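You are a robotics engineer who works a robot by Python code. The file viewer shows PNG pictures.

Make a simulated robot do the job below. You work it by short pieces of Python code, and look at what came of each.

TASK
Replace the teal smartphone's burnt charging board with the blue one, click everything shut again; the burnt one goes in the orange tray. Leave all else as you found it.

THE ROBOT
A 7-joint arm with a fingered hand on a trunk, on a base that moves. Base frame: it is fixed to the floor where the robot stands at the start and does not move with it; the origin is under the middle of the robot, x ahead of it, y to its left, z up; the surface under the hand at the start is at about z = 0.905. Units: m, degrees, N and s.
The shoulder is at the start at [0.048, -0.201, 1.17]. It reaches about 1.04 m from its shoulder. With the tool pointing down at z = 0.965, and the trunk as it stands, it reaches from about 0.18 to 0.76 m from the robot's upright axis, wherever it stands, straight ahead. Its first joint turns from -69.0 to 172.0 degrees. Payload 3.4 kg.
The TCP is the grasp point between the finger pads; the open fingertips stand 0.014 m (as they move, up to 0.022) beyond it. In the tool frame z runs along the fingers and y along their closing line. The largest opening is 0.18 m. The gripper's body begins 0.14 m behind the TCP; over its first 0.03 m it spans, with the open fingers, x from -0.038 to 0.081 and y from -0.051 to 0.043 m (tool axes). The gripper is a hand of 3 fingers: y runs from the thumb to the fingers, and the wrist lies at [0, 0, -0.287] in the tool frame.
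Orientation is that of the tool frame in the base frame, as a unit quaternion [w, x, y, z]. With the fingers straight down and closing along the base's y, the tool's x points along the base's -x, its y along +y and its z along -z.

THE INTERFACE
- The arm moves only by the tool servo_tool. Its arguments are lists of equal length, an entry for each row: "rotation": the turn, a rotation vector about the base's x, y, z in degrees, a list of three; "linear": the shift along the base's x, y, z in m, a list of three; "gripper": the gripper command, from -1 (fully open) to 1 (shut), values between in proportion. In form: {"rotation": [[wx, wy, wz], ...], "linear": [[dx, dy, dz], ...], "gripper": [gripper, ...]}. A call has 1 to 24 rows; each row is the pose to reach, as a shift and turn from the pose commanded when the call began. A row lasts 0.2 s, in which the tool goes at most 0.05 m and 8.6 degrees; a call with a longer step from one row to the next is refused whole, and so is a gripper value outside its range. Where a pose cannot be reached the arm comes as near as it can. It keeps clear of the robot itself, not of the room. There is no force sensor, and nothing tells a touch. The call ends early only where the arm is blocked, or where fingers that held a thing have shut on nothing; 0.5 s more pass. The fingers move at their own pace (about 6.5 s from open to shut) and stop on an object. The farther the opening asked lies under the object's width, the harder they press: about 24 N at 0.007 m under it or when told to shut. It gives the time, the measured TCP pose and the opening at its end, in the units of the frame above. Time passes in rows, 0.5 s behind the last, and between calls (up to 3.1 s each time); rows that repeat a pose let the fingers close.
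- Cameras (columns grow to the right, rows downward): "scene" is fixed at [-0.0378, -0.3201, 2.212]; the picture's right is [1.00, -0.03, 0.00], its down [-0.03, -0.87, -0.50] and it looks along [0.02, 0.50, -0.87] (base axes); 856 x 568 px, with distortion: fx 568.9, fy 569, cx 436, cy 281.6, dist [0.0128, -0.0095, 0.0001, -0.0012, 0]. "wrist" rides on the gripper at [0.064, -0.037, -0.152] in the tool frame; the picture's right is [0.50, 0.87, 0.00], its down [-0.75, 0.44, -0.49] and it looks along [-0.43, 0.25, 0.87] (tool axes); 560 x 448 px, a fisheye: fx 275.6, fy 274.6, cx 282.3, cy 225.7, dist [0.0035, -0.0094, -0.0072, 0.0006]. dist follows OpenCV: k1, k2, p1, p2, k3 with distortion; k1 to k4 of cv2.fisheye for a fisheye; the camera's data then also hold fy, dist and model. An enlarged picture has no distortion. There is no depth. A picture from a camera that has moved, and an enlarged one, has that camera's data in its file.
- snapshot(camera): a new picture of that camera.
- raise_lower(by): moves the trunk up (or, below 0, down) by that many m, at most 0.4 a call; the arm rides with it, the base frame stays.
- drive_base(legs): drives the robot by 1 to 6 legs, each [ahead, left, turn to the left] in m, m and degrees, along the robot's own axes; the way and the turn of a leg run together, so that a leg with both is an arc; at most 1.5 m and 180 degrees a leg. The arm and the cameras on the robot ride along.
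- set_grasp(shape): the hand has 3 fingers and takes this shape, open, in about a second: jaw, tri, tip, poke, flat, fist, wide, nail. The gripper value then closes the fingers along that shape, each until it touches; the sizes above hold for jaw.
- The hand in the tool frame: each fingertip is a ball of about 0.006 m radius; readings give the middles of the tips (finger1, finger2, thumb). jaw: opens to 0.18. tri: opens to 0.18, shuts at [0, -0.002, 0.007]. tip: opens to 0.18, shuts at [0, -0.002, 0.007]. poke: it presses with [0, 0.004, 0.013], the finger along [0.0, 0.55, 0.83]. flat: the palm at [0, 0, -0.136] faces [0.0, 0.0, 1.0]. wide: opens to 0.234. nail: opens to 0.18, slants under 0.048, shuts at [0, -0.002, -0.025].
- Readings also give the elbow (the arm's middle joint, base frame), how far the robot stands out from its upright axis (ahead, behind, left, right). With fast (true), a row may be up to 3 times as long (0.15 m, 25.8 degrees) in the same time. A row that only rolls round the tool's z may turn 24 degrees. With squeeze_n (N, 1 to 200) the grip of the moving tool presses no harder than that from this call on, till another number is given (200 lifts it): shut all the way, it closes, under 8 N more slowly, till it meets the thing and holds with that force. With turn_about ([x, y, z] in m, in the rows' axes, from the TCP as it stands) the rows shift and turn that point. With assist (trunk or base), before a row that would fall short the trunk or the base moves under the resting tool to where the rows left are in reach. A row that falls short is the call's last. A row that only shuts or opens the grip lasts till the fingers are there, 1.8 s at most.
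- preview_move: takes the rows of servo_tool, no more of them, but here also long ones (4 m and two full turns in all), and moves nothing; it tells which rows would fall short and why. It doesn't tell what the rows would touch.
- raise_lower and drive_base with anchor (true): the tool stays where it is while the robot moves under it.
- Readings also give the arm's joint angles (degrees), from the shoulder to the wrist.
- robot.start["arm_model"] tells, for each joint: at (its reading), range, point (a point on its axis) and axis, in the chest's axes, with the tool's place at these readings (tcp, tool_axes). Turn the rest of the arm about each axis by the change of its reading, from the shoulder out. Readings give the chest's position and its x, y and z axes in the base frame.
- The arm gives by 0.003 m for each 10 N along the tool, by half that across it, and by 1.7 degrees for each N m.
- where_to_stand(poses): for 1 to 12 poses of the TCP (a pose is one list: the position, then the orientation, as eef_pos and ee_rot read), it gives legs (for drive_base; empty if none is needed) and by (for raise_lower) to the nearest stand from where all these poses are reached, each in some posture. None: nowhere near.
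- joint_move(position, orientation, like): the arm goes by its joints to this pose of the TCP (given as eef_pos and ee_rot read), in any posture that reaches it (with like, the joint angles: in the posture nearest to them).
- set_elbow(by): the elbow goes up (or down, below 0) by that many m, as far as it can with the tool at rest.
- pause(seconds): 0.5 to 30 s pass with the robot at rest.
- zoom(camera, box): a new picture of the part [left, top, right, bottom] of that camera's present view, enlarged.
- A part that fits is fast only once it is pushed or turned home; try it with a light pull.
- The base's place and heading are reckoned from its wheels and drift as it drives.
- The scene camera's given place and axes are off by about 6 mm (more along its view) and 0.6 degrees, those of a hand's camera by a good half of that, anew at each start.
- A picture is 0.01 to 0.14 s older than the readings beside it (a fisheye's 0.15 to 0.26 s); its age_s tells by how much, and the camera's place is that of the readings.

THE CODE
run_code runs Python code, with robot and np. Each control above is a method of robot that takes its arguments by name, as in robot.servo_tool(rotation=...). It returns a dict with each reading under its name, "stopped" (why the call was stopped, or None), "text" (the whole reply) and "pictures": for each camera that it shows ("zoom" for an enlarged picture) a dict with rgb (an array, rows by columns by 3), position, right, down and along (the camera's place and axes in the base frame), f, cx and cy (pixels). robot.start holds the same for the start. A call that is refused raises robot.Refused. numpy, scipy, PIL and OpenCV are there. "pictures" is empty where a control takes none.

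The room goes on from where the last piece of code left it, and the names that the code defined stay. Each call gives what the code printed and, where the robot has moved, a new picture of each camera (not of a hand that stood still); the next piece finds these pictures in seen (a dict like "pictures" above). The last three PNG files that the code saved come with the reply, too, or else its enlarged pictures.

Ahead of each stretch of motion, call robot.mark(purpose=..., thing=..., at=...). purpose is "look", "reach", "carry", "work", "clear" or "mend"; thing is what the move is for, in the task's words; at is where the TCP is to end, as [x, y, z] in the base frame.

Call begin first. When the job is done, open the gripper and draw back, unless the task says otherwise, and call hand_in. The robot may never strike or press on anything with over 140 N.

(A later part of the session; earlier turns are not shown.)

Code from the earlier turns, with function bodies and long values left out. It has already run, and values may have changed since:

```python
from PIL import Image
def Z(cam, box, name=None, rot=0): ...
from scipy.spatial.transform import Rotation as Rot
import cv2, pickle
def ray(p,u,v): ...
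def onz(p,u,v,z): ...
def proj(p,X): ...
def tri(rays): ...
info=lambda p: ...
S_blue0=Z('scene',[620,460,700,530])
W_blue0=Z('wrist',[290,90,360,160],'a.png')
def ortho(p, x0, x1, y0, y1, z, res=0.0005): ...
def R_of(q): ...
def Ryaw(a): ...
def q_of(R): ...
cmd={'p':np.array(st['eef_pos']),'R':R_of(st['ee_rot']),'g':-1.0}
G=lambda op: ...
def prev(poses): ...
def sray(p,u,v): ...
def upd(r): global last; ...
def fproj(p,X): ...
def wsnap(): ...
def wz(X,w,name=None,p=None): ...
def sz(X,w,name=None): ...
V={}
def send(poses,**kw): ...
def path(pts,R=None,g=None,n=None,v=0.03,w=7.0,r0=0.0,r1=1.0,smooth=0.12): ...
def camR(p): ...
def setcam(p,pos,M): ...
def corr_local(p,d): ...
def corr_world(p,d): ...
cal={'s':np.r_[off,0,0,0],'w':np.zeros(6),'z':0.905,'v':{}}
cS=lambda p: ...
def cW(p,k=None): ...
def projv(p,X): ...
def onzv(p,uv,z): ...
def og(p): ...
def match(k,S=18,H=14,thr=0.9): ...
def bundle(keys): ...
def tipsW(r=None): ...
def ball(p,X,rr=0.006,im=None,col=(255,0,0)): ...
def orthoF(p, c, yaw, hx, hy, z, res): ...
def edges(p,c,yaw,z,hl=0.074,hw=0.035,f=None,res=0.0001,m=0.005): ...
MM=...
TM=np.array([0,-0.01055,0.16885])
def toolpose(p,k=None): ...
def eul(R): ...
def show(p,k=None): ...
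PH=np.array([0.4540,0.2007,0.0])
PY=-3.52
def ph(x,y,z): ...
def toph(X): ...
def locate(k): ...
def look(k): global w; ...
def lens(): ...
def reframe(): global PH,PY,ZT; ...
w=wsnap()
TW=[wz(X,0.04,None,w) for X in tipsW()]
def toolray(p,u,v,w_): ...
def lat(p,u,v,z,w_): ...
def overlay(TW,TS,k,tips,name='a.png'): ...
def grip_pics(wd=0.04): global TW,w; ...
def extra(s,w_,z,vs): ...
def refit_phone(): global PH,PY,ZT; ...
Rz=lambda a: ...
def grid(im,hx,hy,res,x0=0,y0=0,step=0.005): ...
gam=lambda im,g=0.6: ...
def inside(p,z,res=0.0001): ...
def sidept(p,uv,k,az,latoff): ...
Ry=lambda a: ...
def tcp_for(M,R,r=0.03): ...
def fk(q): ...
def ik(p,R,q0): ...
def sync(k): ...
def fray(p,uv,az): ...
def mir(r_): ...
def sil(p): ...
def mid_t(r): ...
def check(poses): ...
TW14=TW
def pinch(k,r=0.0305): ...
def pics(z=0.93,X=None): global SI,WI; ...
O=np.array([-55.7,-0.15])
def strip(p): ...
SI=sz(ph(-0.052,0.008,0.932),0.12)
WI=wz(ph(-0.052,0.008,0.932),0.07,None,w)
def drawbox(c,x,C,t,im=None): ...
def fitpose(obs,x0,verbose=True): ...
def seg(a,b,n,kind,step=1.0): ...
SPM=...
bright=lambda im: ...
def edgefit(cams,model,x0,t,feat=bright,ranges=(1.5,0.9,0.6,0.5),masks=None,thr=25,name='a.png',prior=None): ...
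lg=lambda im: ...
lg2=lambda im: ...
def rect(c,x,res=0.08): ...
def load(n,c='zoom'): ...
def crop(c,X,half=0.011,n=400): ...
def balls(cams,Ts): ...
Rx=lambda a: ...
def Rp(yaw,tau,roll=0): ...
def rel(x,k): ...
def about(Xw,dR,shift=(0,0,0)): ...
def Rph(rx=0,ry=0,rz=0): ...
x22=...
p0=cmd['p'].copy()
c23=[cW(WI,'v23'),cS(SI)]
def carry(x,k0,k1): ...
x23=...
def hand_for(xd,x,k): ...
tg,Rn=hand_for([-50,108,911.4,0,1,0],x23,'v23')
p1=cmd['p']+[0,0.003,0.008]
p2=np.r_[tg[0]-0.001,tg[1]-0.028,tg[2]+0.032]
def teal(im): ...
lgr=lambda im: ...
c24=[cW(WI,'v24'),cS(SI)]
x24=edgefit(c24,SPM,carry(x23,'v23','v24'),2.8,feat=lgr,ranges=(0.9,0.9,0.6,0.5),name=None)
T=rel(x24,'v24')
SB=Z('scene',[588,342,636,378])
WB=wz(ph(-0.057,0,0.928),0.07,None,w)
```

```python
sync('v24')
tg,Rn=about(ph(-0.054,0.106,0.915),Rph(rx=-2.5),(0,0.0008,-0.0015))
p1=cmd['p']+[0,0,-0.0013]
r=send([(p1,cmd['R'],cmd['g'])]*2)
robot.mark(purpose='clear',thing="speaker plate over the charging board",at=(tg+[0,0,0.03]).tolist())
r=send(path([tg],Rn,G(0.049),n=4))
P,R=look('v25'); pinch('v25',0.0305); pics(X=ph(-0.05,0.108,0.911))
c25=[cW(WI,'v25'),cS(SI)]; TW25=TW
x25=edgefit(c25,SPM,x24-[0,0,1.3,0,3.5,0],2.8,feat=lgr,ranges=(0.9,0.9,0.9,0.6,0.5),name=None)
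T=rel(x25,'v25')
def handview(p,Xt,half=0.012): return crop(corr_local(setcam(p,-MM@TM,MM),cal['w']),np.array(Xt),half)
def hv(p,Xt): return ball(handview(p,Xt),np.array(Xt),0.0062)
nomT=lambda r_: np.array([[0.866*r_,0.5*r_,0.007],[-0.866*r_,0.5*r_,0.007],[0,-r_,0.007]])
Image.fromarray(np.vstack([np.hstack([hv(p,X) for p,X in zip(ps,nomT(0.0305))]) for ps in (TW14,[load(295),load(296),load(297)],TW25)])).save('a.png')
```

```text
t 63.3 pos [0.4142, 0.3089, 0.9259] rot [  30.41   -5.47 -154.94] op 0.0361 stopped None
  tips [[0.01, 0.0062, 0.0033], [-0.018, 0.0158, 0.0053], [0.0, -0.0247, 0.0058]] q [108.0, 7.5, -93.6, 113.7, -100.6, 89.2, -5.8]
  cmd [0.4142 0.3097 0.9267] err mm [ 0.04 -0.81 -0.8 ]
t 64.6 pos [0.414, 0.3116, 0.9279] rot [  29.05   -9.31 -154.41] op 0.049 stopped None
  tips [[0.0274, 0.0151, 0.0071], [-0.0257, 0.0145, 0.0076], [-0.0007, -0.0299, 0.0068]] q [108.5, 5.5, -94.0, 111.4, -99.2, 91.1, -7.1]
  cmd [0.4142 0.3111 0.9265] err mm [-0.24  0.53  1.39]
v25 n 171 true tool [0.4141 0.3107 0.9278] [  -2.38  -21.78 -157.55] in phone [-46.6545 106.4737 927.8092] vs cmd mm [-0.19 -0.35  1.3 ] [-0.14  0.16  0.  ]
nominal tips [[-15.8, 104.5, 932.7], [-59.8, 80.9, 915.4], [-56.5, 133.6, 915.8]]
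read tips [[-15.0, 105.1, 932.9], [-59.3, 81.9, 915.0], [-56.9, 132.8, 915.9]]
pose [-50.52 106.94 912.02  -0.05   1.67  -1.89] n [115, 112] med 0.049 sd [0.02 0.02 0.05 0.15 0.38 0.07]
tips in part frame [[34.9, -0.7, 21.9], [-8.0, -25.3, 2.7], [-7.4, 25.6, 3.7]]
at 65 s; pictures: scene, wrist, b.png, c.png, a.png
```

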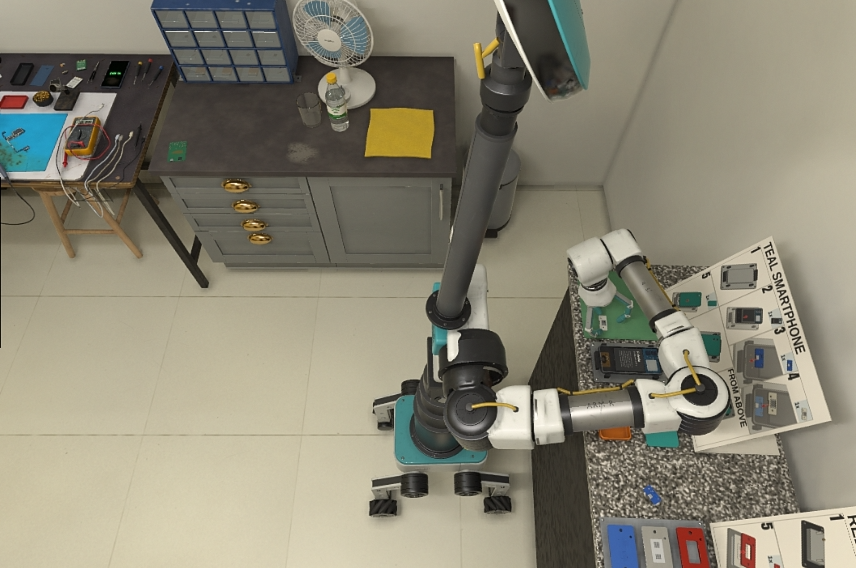

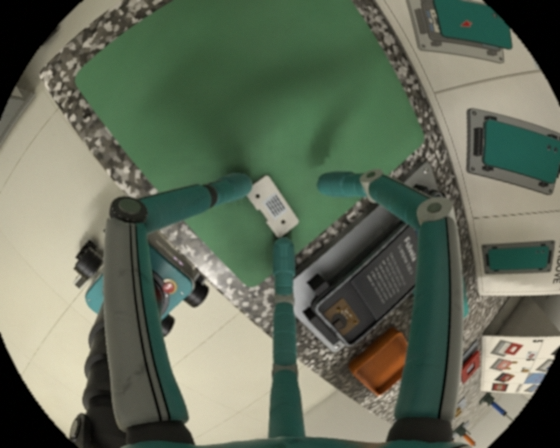

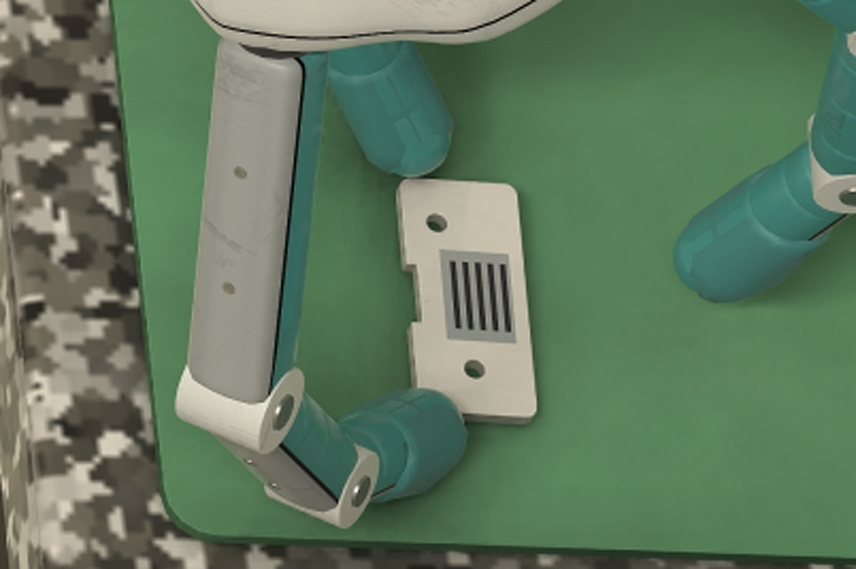

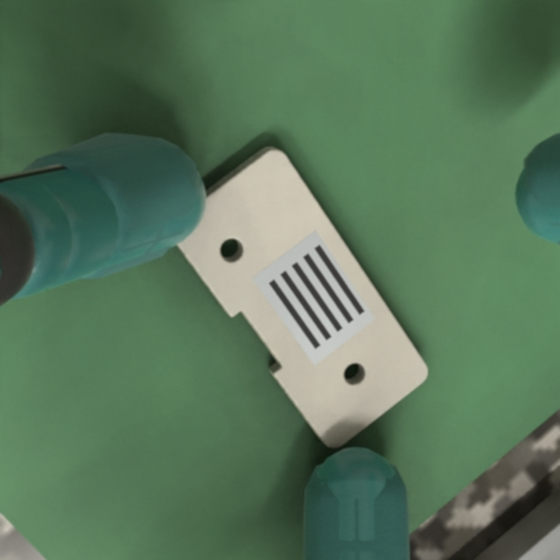

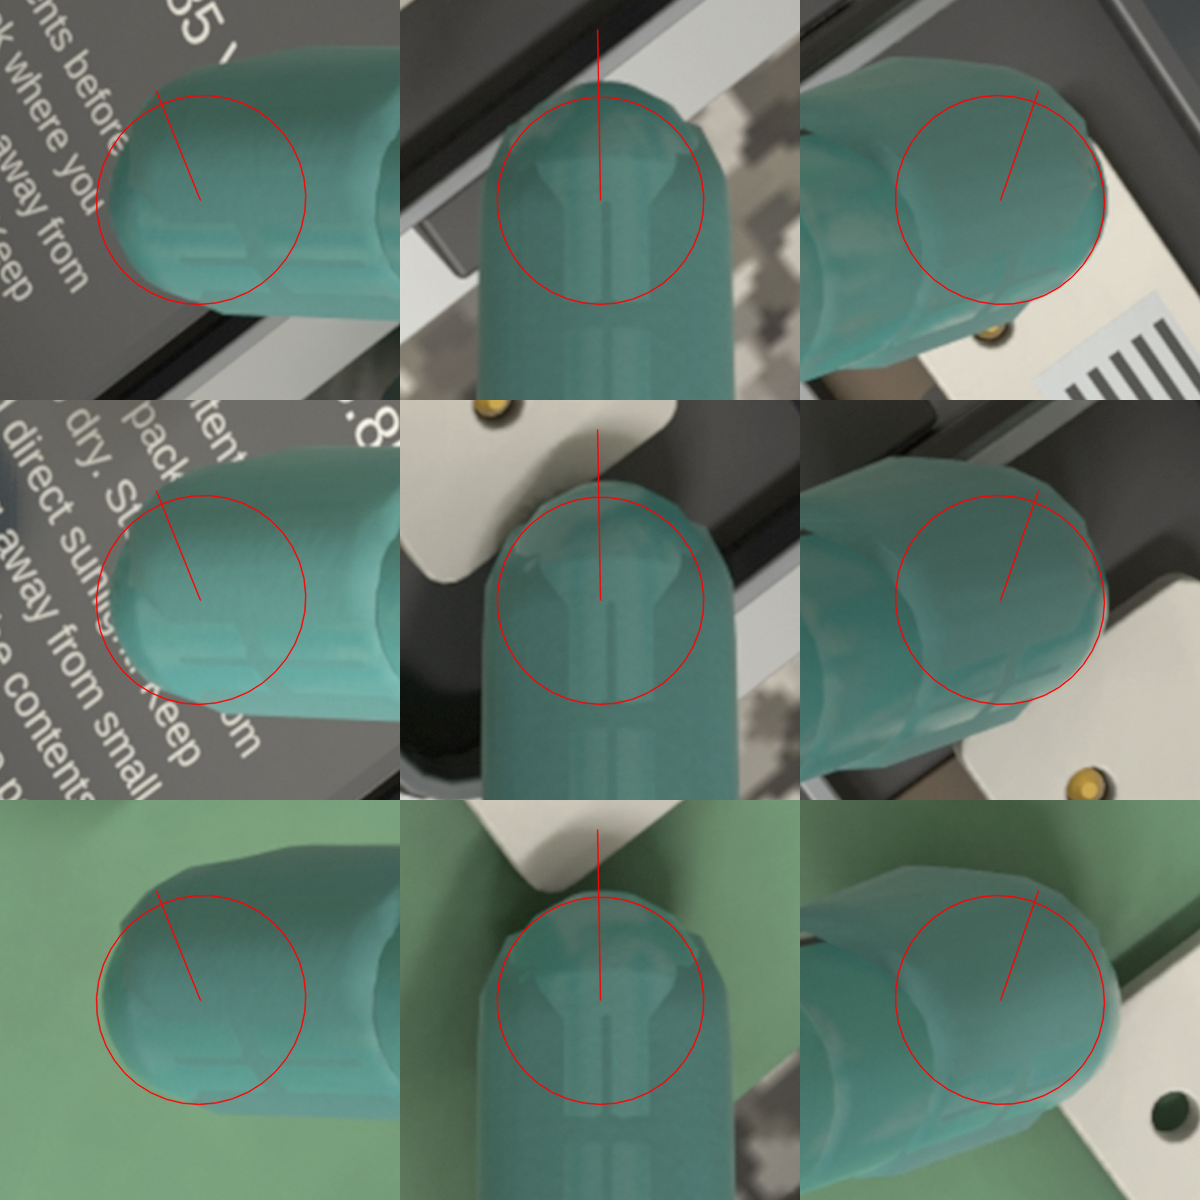

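```python
cmd['p']=(cmd['p']*2+P)/3
Rk=Rp(PY-0.6,24); tgb=tcp_for(ph(-0.061,-0.0004,0.9352),Rk,0.022)
r=None
rows=path([cmd['p']+[0,0,0.036],tgb+[0,0.01,0.018],tgb+[0,0,0.007]],Rk,G(0.042),n=13,r0=0.2,smooth=0.06)
rows=[(p_,R_,G(0.053) if i<4 else g_) for i,(p_,R_,g_) in enumerate(rows)]
robot.mark(purpose='reach',thing="burnt charging board",at=tgb.tolist())
r=send(rows)
P,R=look('v26'); pinch('v26',0.0274); pics(X=ph(-0.058,0,0.93))
S26=sz(ph(-0.05,0.108,0.911),0.12); W26=wz(ph(-0.05,0.108,0.911),0.07,None,w)
x26=edgefit([cW(W26,'v26'),cS(S26)],SPM,x25,2.8,feat=lgr,ranges=(0.9,0.6,0.5),name=None,prior=[1,1,1,3,3,3])
```

```text
t 67.6 pos [0.4011, 0.2036, 0.953] rot [  31.73  -10.15 -151.19] op 0.041 stopped None
  tips [[0.0236, 0.0126, 0.0078], [-0.0239, 0.0137, 0.007], [0.0004, -0.027, 0.0067]] q [112.1, 21.5, -92.6, 128.0, -98.2, 92.2, -9.6]
  cmd [0.4005 0.2044 0.9531] err mm [ 0.57 -0.79 -0.07]
v26 n 135 true tool [0.4009 0.2052 0.9522] [  -1.99  -23.73 -154.73] in phone [-53.5283   0.3974 952.155 ] vs cmd mm [ 0.32  0.86 -0.91] [-0.2   0.21 -0.33]
nominal tips [[-25.6, -0.0, 956.8], [-63.6, -23.2, 940.3], [-62.9, 24.3, 940.2]]
read tips [[-25.9, 0.9, 955.8], [-63.7, -23.3, 940.2], [-62.5, 24.1, 940.7]]
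pose [-50.43 107.01 910.8    0.21   0.08  -1.79] n [122, 7] med 0.007 sd [0.04 0.03 0.2  0.4  0.65 0.09]
at 68 s; pictures: scene, wrist, a.png, b.png, c.png
```

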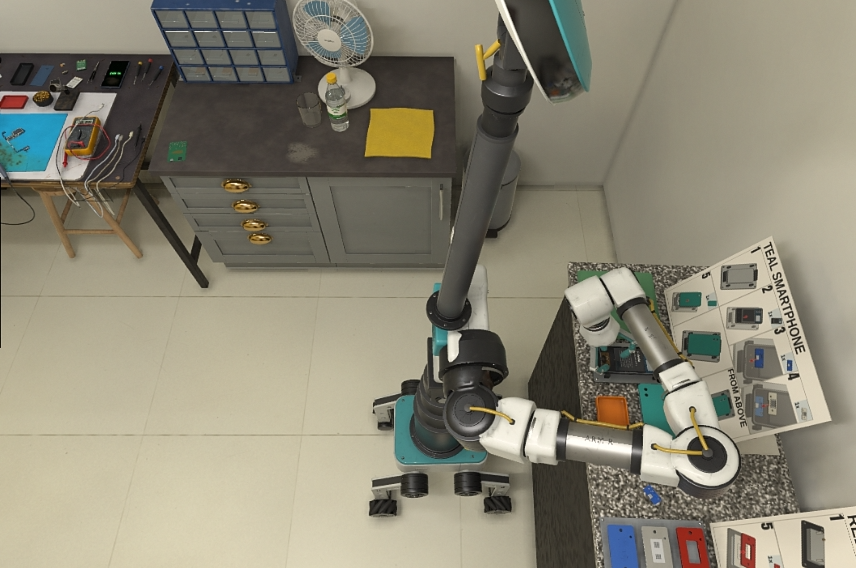

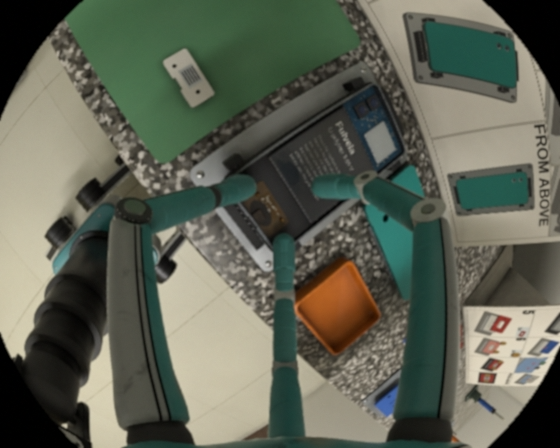

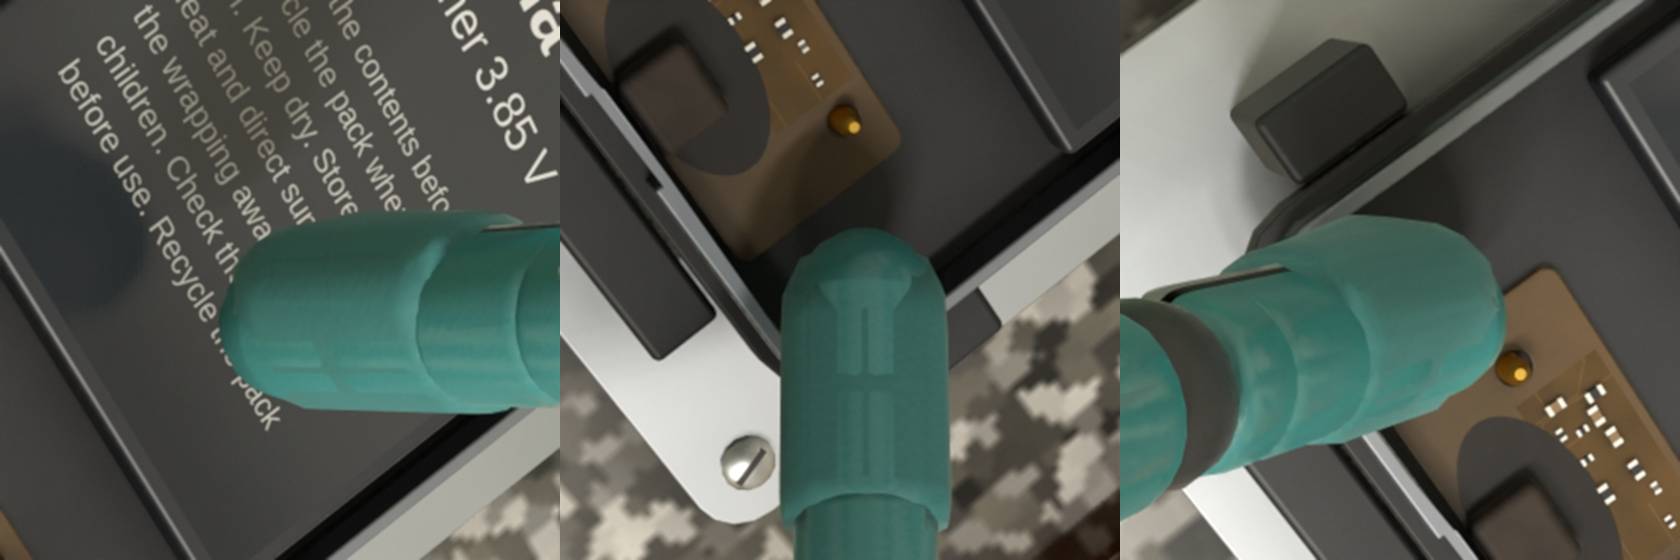

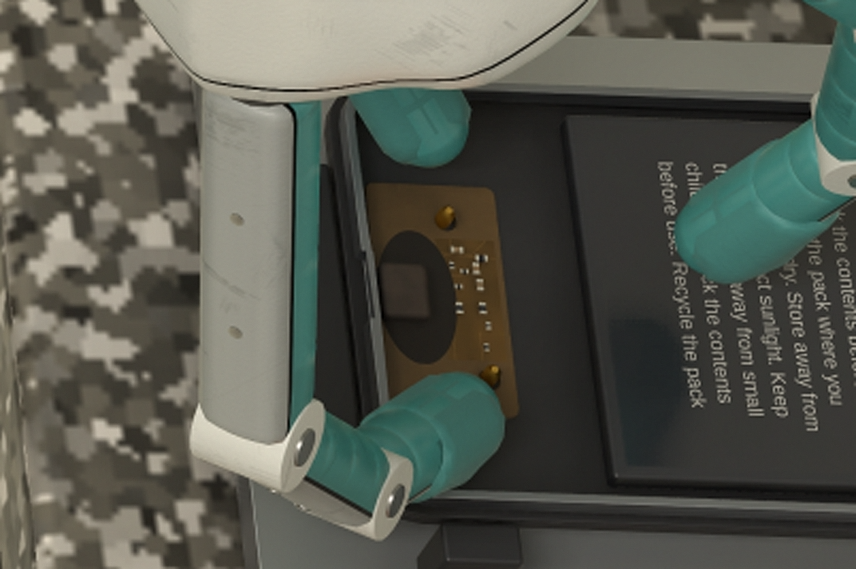

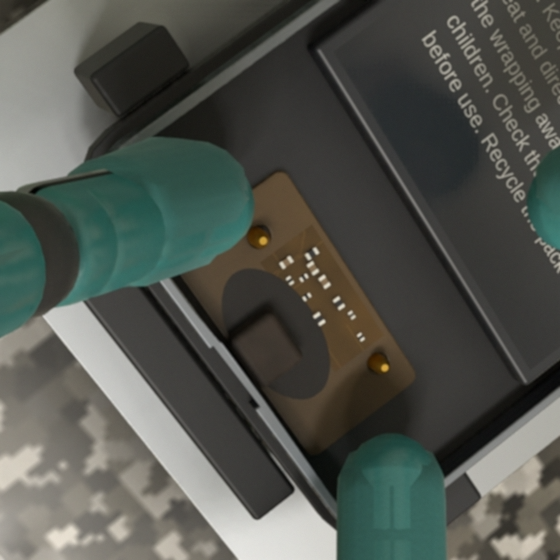

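```python
c26=[cW(WI,'v26'),cS(SI)]
sync('v26')
tg=tcp_for(ph(-0.0608,-0.0004,0.9358),Rk,0.022)
r=send(path([tg],Rk,n=3)+[(tg,Rk,cmd['g'])])
P,R=look('v27'); pinch('v27',0.0274); pics(X=ph(-0.058,0,0.93))
Image.fromarray(np.vstack([np.hstack([hv(p,X) for p,X in zip(ps,nomT(0.0274)[1:])]) for ps in ([c26[0]]*2,[WI]*2)])).save('a.png')
```

```text
t 68.5 pos [0.4012, 0.2048, 0.9482] rot [  31.82  -10.13 -150.69] op 0.041 stopped None
  tips [[0.0236, 0.0126, 0.0078], [-0.0231, 0.0135, 0.0071], [0.0004, -0.027, 0.0067]] q [111.6, 21.5, -93.0, 128.4, -99.0, 91.9, -9.6]
  cmd [0.4007 0.2044 0.9467] err mm [0.47 0.42 1.53]
v27 n 173 true tool [0.4005 0.2047 0.9477] [  -2.1   -24.14 -154.21] in phone [-53.8643  -0.18   947.6658] vs cmd mm [-0.25  0.31  1.  ] [-0.31 -0.2   0.19]
nominal tips [[-26.0, -0.4, 952.5], [-63.7, -23.9, 935.8], [-63.3, 23.5, 935.5]]
read tips [[-26.3, 0.5, 951.5], [-63.2, -23.4, 935.9], [-62.9, 23.4, 936.0]]
at 69 s; pictures: scene, wrist, b.png, c.png, a.png
```

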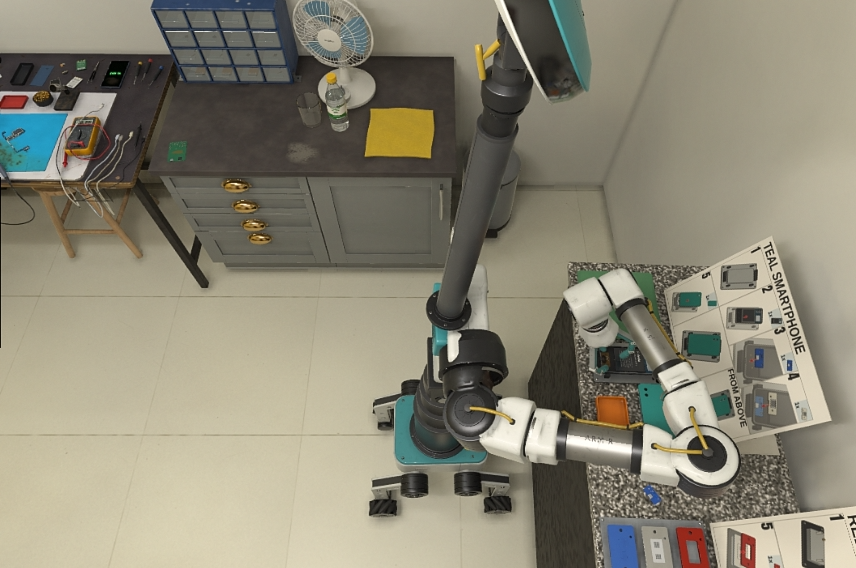

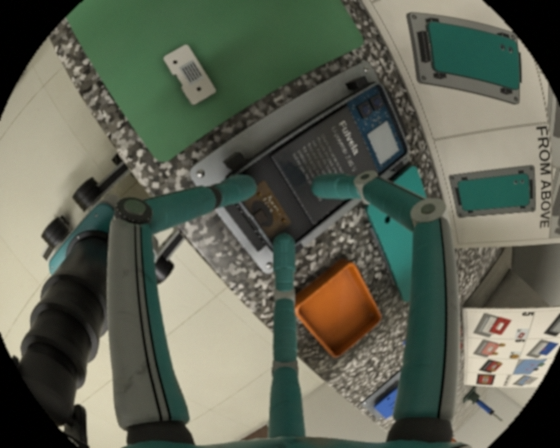

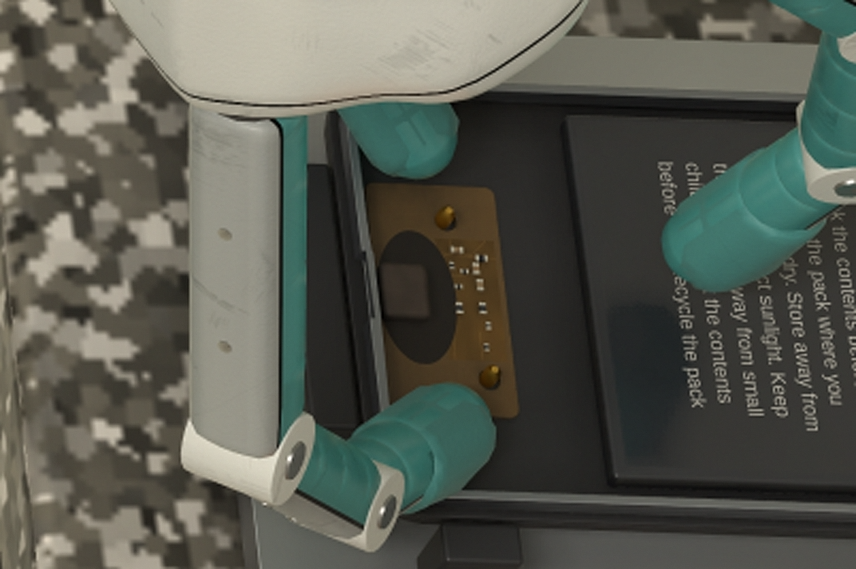

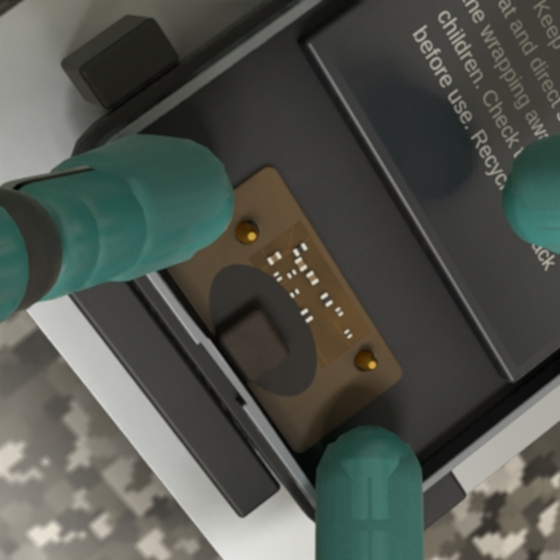

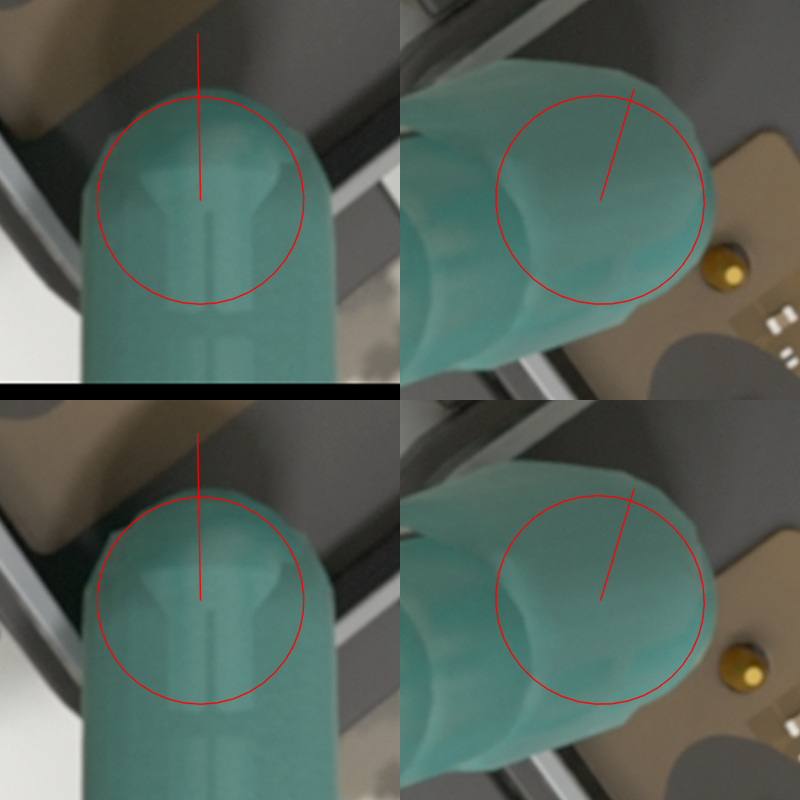

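```python
tg=cmd['p']+[0,0,-0.0012]
r=send([(tg,Rk,cmd['g'])]+[(tg,Rk,G(0.018))]*4,squeeze_n=8)
P,R=look('v28'); pinch('v28',0.022); pics(X=ph(-0.058,0,0.93))
c28=[cW(WI,'v28'),cS(SI)]
xb0=np.array([-55.7,-0.15,928.0,0,0,0])
def rect2(c,x,res=0.08):
    Q=Rot.from_euler('xyz',x[3:],degrees=True); X,Y=np.meshgrid(np.arange(10,-18,-res),np.arange(24,-24,-res),indexing='ij')
    P_=PH+Rz(PY).apply((Q.apply(np.stack([X,Y,0*X],-1).reshape(-1,3))+x[:3])/1000); uv=projv(c,P_).reshape(*X.shape,2).astype(np.float32)
    return cv2.remap(c['rgb'],uv[...,0],uv[...,1],cv2.INTER_CUBIC)
cb=[cW(W_blue0,'v0'),cS(S_blue0),cW(V['v1'][4],'v1')]
hA=toph(onz(cb[0],357,319,0.9062))*1000; hB=toph(onz(cb[0],180,346,0.9062))*1000
print(hA,hB,toph(onz(cb[1],336,234,0.9062)),toph(onz(cb[1],413,314,0.9062)),np.linalg.norm(hA-hB))
x_blue=np.r_[(hA+hB)/2,0,0,np.degrees(np.arctan2(*(hA-hB)[1::-1])-np.arctan2(25.9,-4))]; print(x_blue)
Image.fromarray(np.hstack([grid(rect2(c,x_blue),0.014,0.024,0.00008,-0.004,0) for c in cb])).save('a.png')
```

```text
t 70.0 pos [0.3995, 0.2039, 0.9455] rot [  31.36   -9.98 -150.92] op 0.0297 stopped None
  tips [[0.0053, 0.0029, 0.0021], [-0.0177, 0.0129, 0.0068], [-0.0002, -0.0207, 0.0064]] q [111.4, 21.6, -93.2, 128.5, -99.1, 91.8, -9.4]
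  cmd [0.4007 0.2044 0.9455] err mm [-1.23 -0.48  0.03]
v28 n 161 true tool [0.3993 0.2046 0.9453] [  -1.99  -24.   -154.27] in phone [-55.036   -0.3091 945.3307] vs cmd mm [-1.42  0.25 -0.14] [-0.2  -0.06  0.13]
nominal tips [[-32.1, -0.5, 947.9], [-62.4, -19.3, 934.5], [-62.1, 18.8, 934.4]]
read tips [[-48.7, -0.2, 945.9], [-60.5, -20.3, 935.6], [-61.9, 17.5, 935.1]]
[   7.6064 -292.0942  906.2   ] [  25.1621 -311.6784  906.2   ] [ 0.0074 -0.2924  0.9062] [ 0.0249 -0.3122  0.9062] 26.300984333845367
[  16.3843 -301.8863  906.2       0.        0.       33.0943]
at 70 s; pictures: scene, wrist, b.png, c.png, a.png
```

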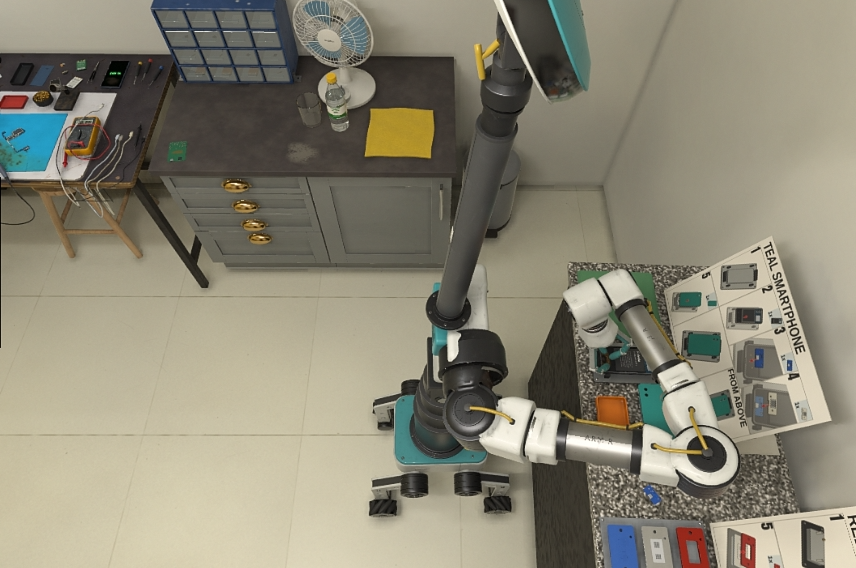

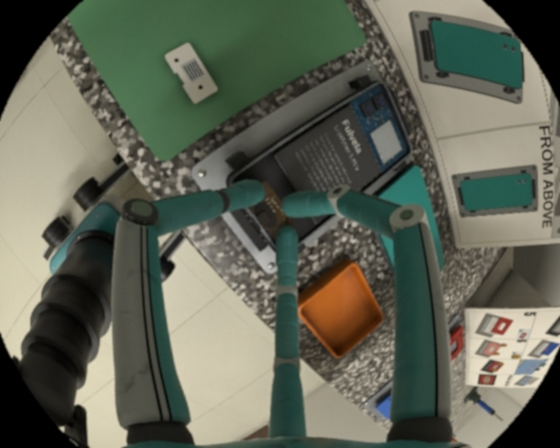

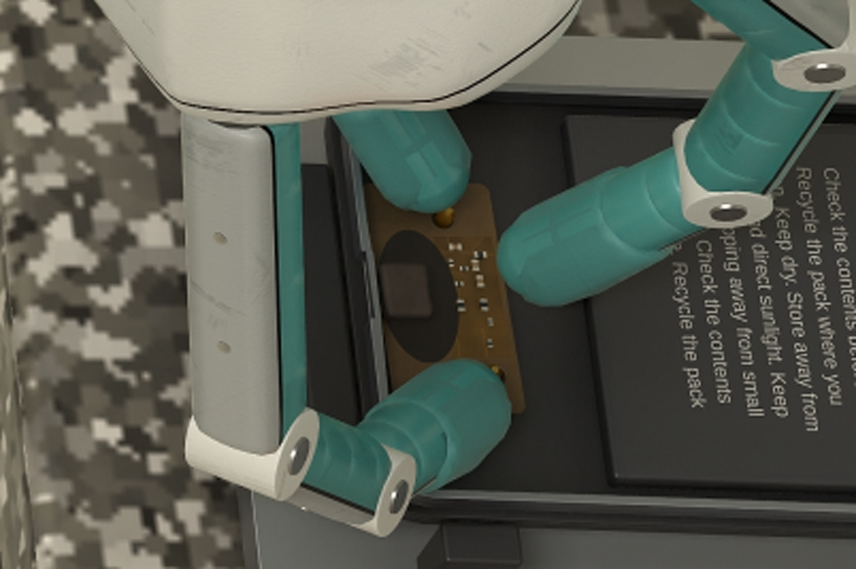

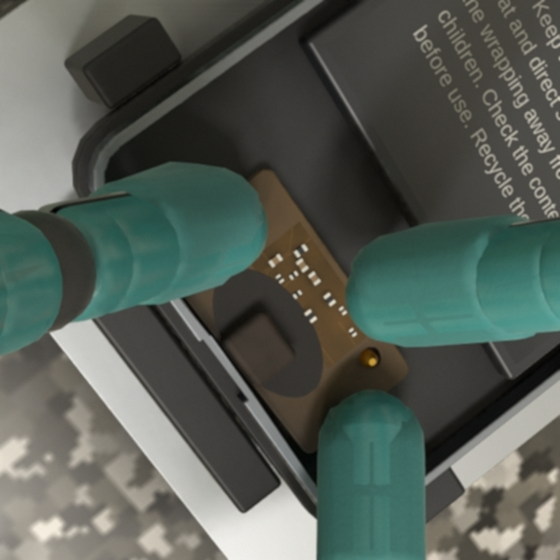

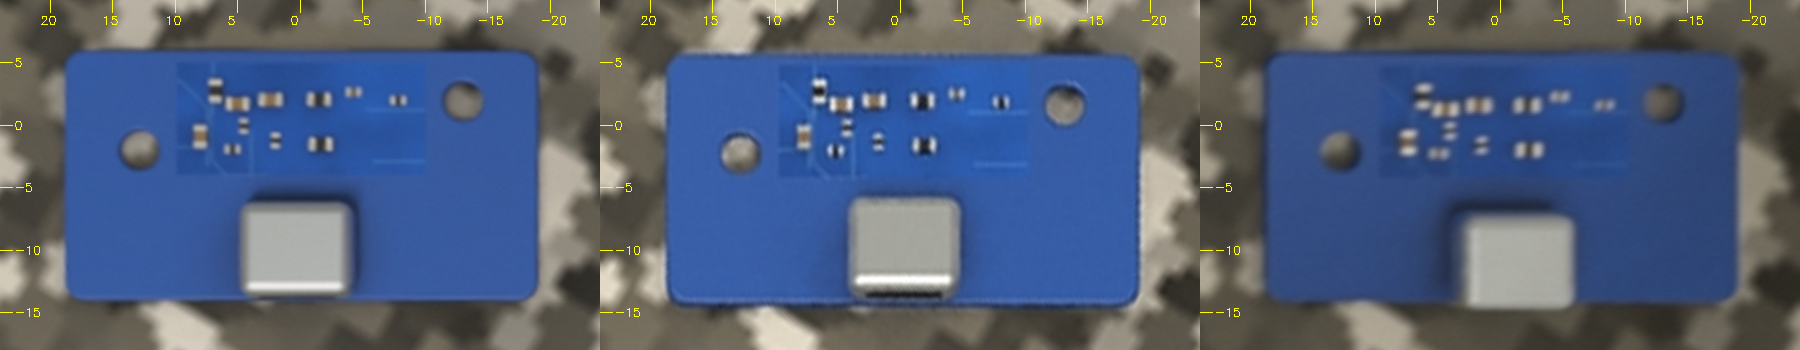

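```python
robot.mark(purpose='carry',thing="burnt charging board",at=[0.40,0.066,0.929])
r=send(path([cmd['p']+Rz(PY).apply([-0.001,0,0.011])],n=6))
P,R=look('v29'); pinch('v29',0.022); pics(X=ph(-0.058,0,0.94))
c29=[cW(WI,'v29'),cS(SI)]
def bseg(a,b,n): return seg(np.array(a)+O,np.array(b)+O,n,'s')
BM=bseg((6,16.5),(6,-16.5),(1,0))+bseg((-13.9,16.5),(-13.9,7),(-1,0))+bseg((-13.9,-7),(-13.9,-16.5),(-1,0))+bseg((4,18.85),(-12,18.85),(0,1))+bseg((4,-18.85),(-12,-18.85),(0,-1))
brown=lambda im: 400*(im[...,0].astype(float)-im[...,2])/(im.astype(float).sum(-1)+60)
x28=edgefit(c28,BM,[-55.3,-0.3,929.4,0,0,0.5],1.0,feat=brown,ranges=(0.9,0.6,0.5),name=None,thr=10,prior=[2,2,2,5,5,5]); rel(x28,'v28')
x29=edgefit(c29,BM,carry(x28,'v28','v29'),1.0,feat=brown,ranges=(1.5,0.9,0.6,0.5),thr=10,prior=[2,2,2,5,5,5]); rel(x29,'v29');
```

```text
t 71.4 pos [0.4003, 0.2034, 0.9562] rot [  31.51  -10.13 -150.75] op 0.0288 stopped None
  tips [[0.0121, 0.0071, 0.006], [-0.015, 0.0132, 0.006], [0.0, -0.0212, 0.007]] q [112.2, 21.7, -92.2, 128.2, -97.9, 92.4, -10.0]
  cmd [0.3997 0.2044 0.9565] err mm [ 0.57 -1.04 -0.27]
v29 n 169 true tool [0.3995 0.2044 0.9546] [  -2.1   -24.11 -154.21] in phone [-54.7952  -0.5616 954.6139] vs cmd mm [-0.2  -0.07 -1.85] [-0.31 -0.17  0.19]
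nominal tips [[-31.9, -0.7, 957.2], [-62.1, -19.6, 943.8], [-61.8, 18.5, 943.6]]
read tips [[-39.5, -0.8, 954.9], [-58.3, -19.5, 946.6], [-61.5, 17.8, 943.8]]
pose [-56.21   0.45 932.25   1.88   2.88   1.79] n [36, 37] med 0.086 sd [0.06 0.11 0.23 0.45 0.48 0.16]
tips in part frame [[6.8, -0.4, 14.0], [-5.1, -20.5, 3.8], [-5.3, 17.3, 2.0]]
pose [-54.4    0.57 941.24  -3.19  -2.89   6.  ] n [51, 48] med 0.043 sd [0.04 0.11 0.12 0.54 0.38 0.14]
tips in part frame [[15.3, -3.6, 12.7], [-5.7, -19.9, 4.6], [-5.1, 17.7, 3.8]]
at 71 s; pictures: scene, wrist, b.png, c.png, a.png
```

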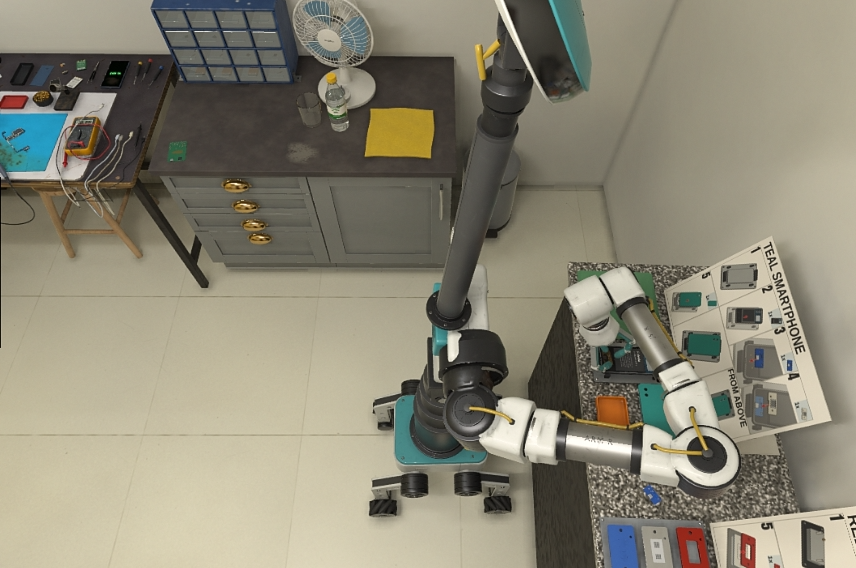

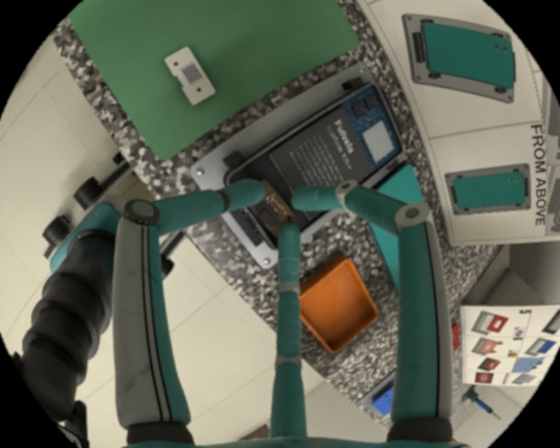

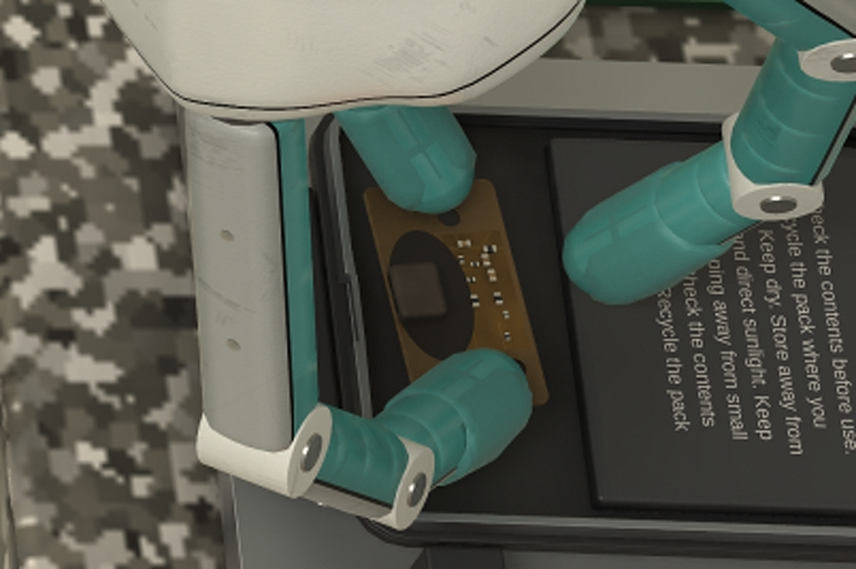

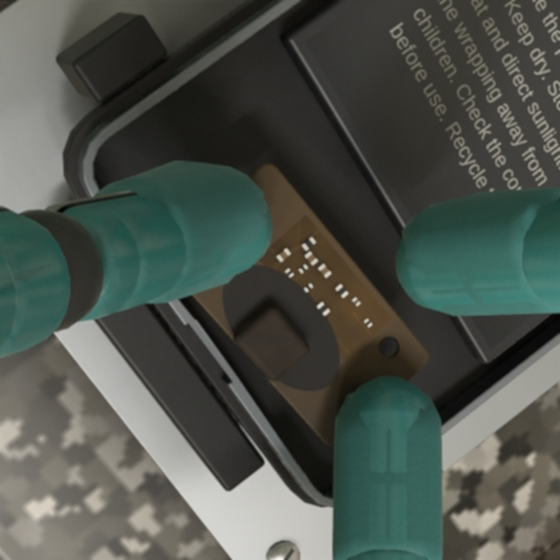

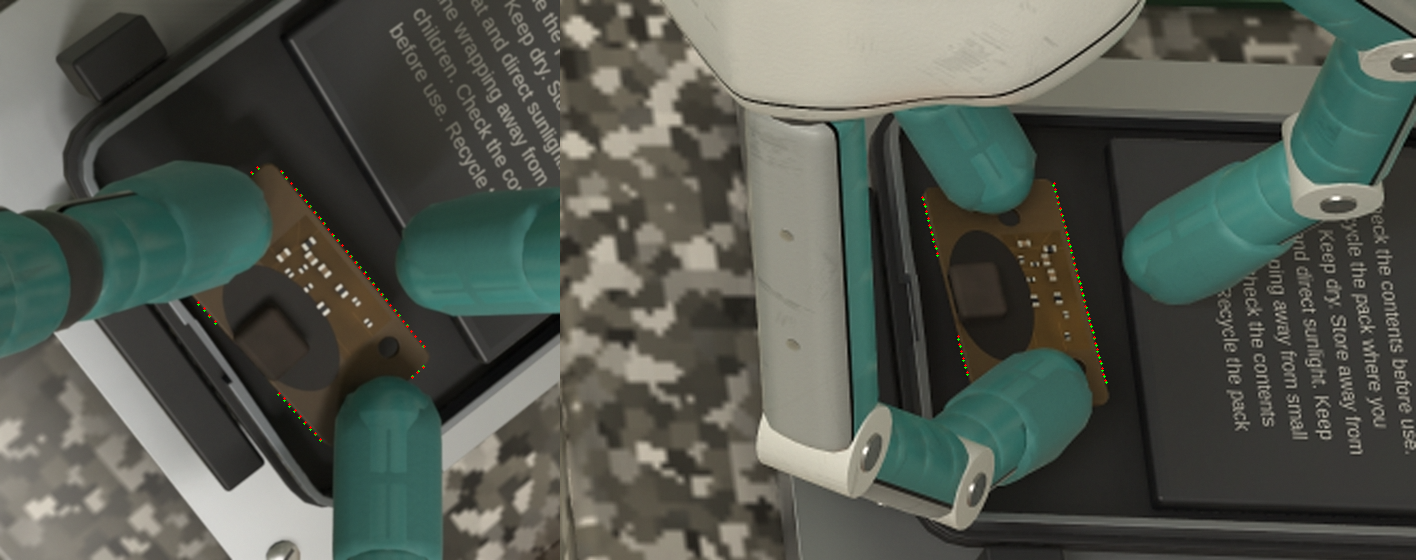

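```python
TC=toph([0.3917,0.066,0])*1000; print(TC)
sync('v29'); cmd['p']=cmd['p']+[0,0,0.001]
tg,Rn=hand_for([TC[0]+7,TC[1],911.9,-1,-1,6],x29,'v29')
robot.mark(purpose='carry',thing="burnt charging board",at=tg.tolist())
r=send(path([cmd['p']+[0,-0.012,0.006],tg+[0,0.022,0.034],tg+[0,0,0.015],tg],Rn,n=14,r1=0.8,smooth=0.05))
P,R=look('v30'); pinch('v30',0.022); pics(X=ph(TC[0]/1000,TC[1]/1000,0.91))
```

```text
[ -54.3537 -139.1449    0.    ]
t 74.8 pos [0.3999, 0.0619, 0.9259] rot [  30.41   -6.34 -151.44] op 0.0289 stopped None
  tips [[0.011, 0.0059, 0.0047], [-0.0147, 0.0136, 0.0067], [0.0, -0.0212, 0.007]] q [107.8, 52.8, -94.3, 140.5, -103.4, 86.8, -27.7]
  cmd [0.3987 0.064  0.9252] err mm [ 1.21 -2.08  0.67]
v30 n 533 true tool [0.3997 0.0646 0.9265] [   0.3   -22.53 -154.04] in phone [ -46.3146 -140.1066  926.5174] vs cmd mm [0.98 0.58 1.29] [ 0.25 -0.41  0.05]
nominal tips [[-23.3, -140.3, 928.5], [-53.9, -158.8, 915.2], [-53.7, -120.7, 916.5]]
read tips [[-33.0, -139.8, 927.0], [-49.3, -158.9, 917.4], [-53.3, -121.4, 916.6]]
at 75 s; pictures: scene, wrist, a.png, b.png, c.png
```

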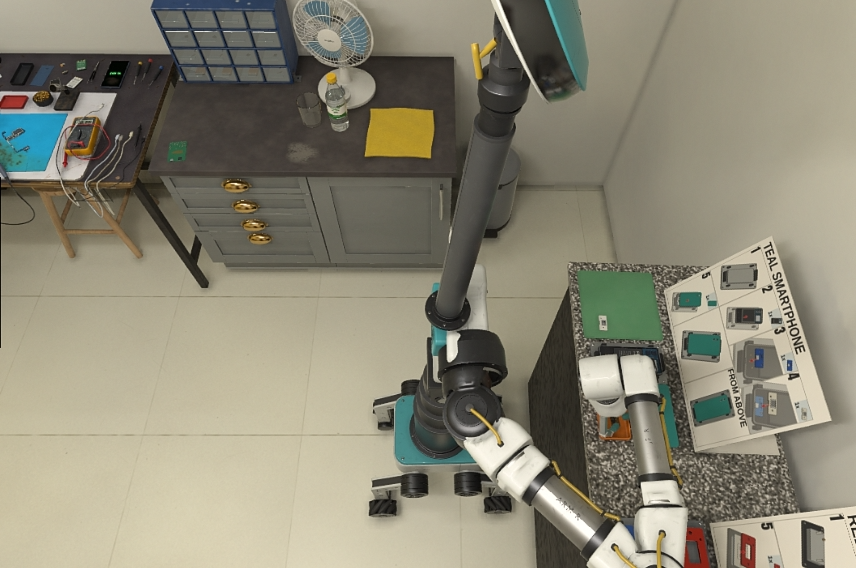

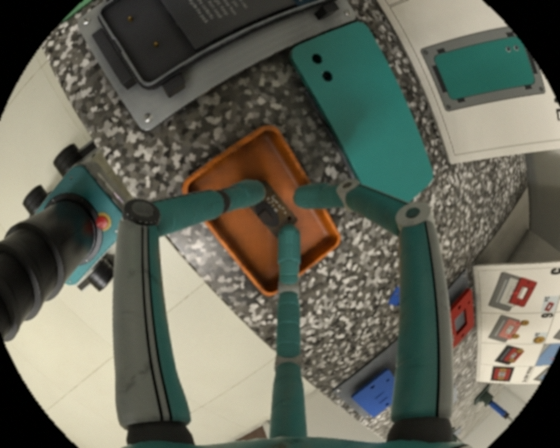

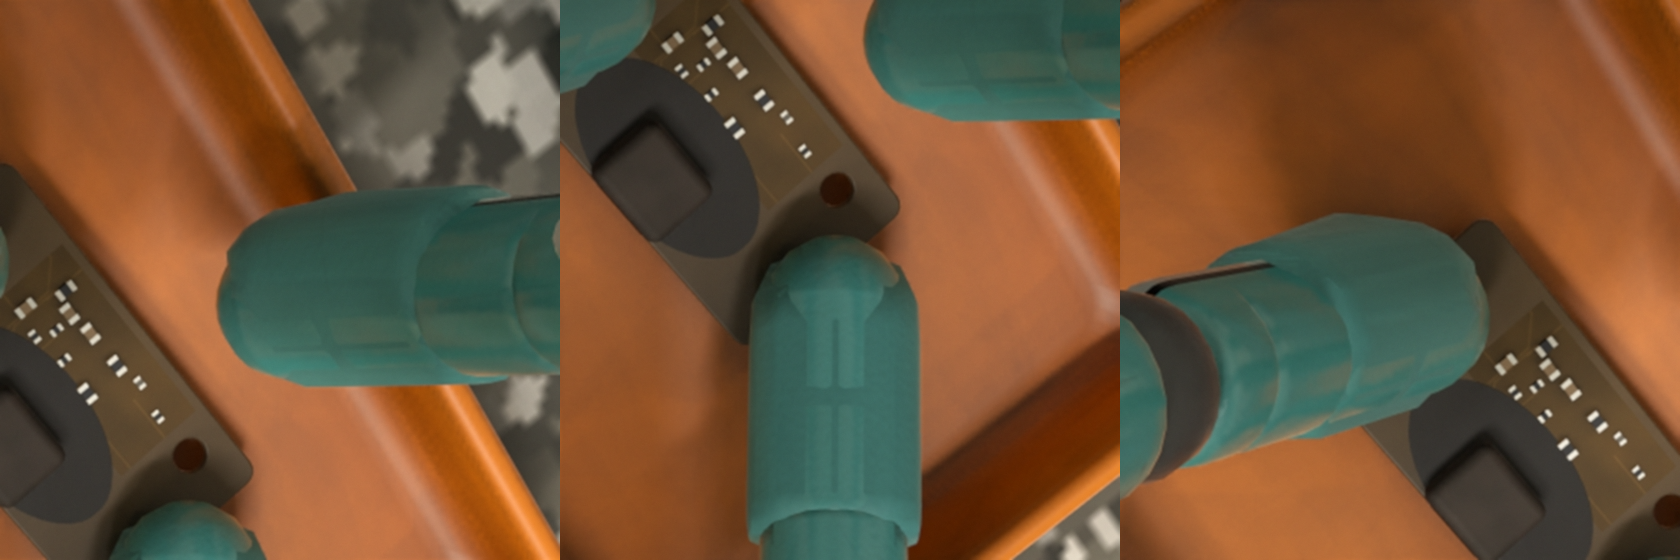

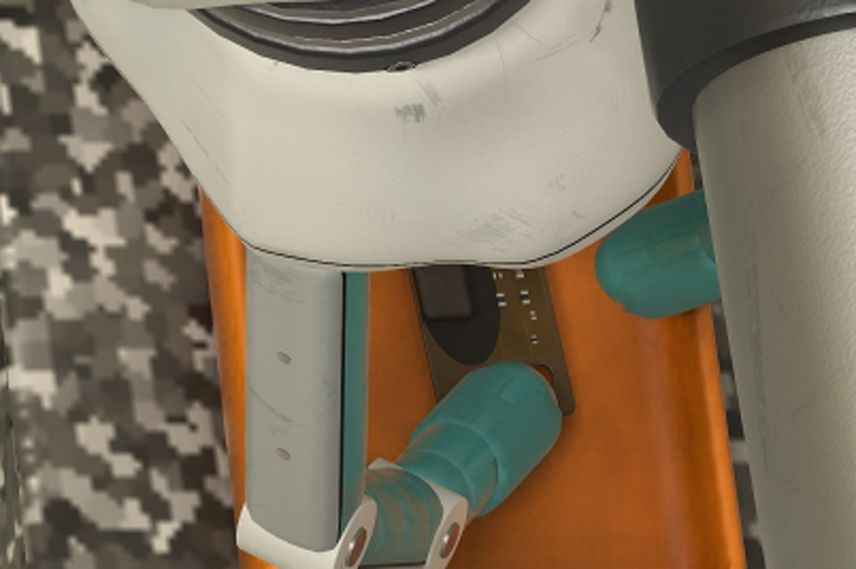

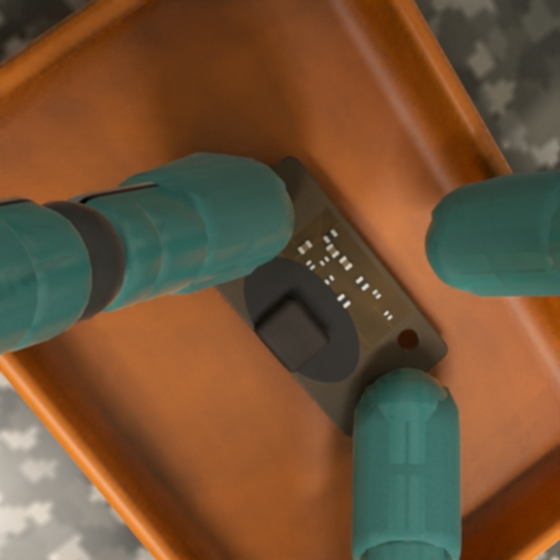

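```python
c30=[cW(WI,'v30'),cS(SI)]
dark=lambda im: -100*np.log(im[...,0].astype(float)+5)
x30=edgefit(c30,BM,carry(x29,'v29','v30'),1.0,feat=dark,ranges=(1.5,0.9,0.6,0.5),thr=10,prior=[2,2,2,5,5,5],name=None); rel(x30,'v30')
WD=wz(ph(-0.055,0,0.93),0.07,None,w)
robot.mark(purpose='clear',thing="burnt charging board",at=(cmd['p']+[0,0,0.03]).tolist())
r=send([(cmd['p'],cmd['R'],G(0.043))])
P,R=look('v31'); pinch('v31',0.0279); pics(X=ph(TC[0]/1000,TC[1]/1000,0.91))
c31=[cW(WI,'v31'),cS(SI)]
x31=edgefit(c31,BM,x30*[1,1,1,0,0,0.5]-[1,0,4,0,0,0],1.0,feat=dark,ranges=(2.5,1.5,0.9,0.6,0.5),thr=10,prior=[3,3,3,1,1,5],name=None); rel(x31,'v31')
Image.fromarray(np.hstack([inside(cW(WD,'v30'),z) for z in (0.927,0.932)])).save('a.png'); print(toph(cW(WD,'v30')['position']))
```

```text
pose [ -45.98 -139.45  911.38   -0.27   -0.35    5.5 ] n [52, 30] med 0.099 sd [0.07 0.08 0.22 0.53 0.55 0.17]
tips in part frame [[13.0, -1.7, 15.5], [-5.2, -19.1, 6.0], [-5.6, 18.7, 5.3]]
t 76.2 pos [0.4007, 0.0641, 0.9289] rot [  30.59   -6.66 -151.37] op 0.0436 stopped None
  tips [[0.0244, 0.0132, 0.0067], [-0.0227, 0.0136, 0.0068], [0.0003, -0.0293, 0.007]] q [107.9, 52.8, -94.1, 140.3, -103.2, 87.0, -27.9]
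  cmd [0.3987 0.064  0.9252] err mm [2.01 0.12 3.67]
v31 n 490 true tool [0.4003 0.0642 0.9278] [   0.25  -22.63 -154.04] in phone [ -45.6518 -140.4738  927.8032] vs cmd mm [1.62 0.17 2.57] [ 0.2  -0.51  0.05]
nominal tips [[-17.2, -140.8, 932.0], [-56.0, -164.2, 915.2], [-55.7, -115.9, 916.8]]
read tips [[-17.5, -140.0, 932.3], [-55.0, -163.2, 915.9], [-56.1, -114.5, 916.6]]
pose [ -48.66 -138.55  909.98   -0.49    0.07    4.69] n [63, 32] med 0.064 sd [0.04 0.04 0.17 0.63 0.41 0.18]
tips in part frame [[30.9, -4.2, 22.3], [-8.4, -24.1, 5.7], [-5.5, 24.5, 6.9]]
[-0.0704 -0.0776  1.0836]
at 76 s; pictures: scene, wrist, b.png, c.png, a.png
```

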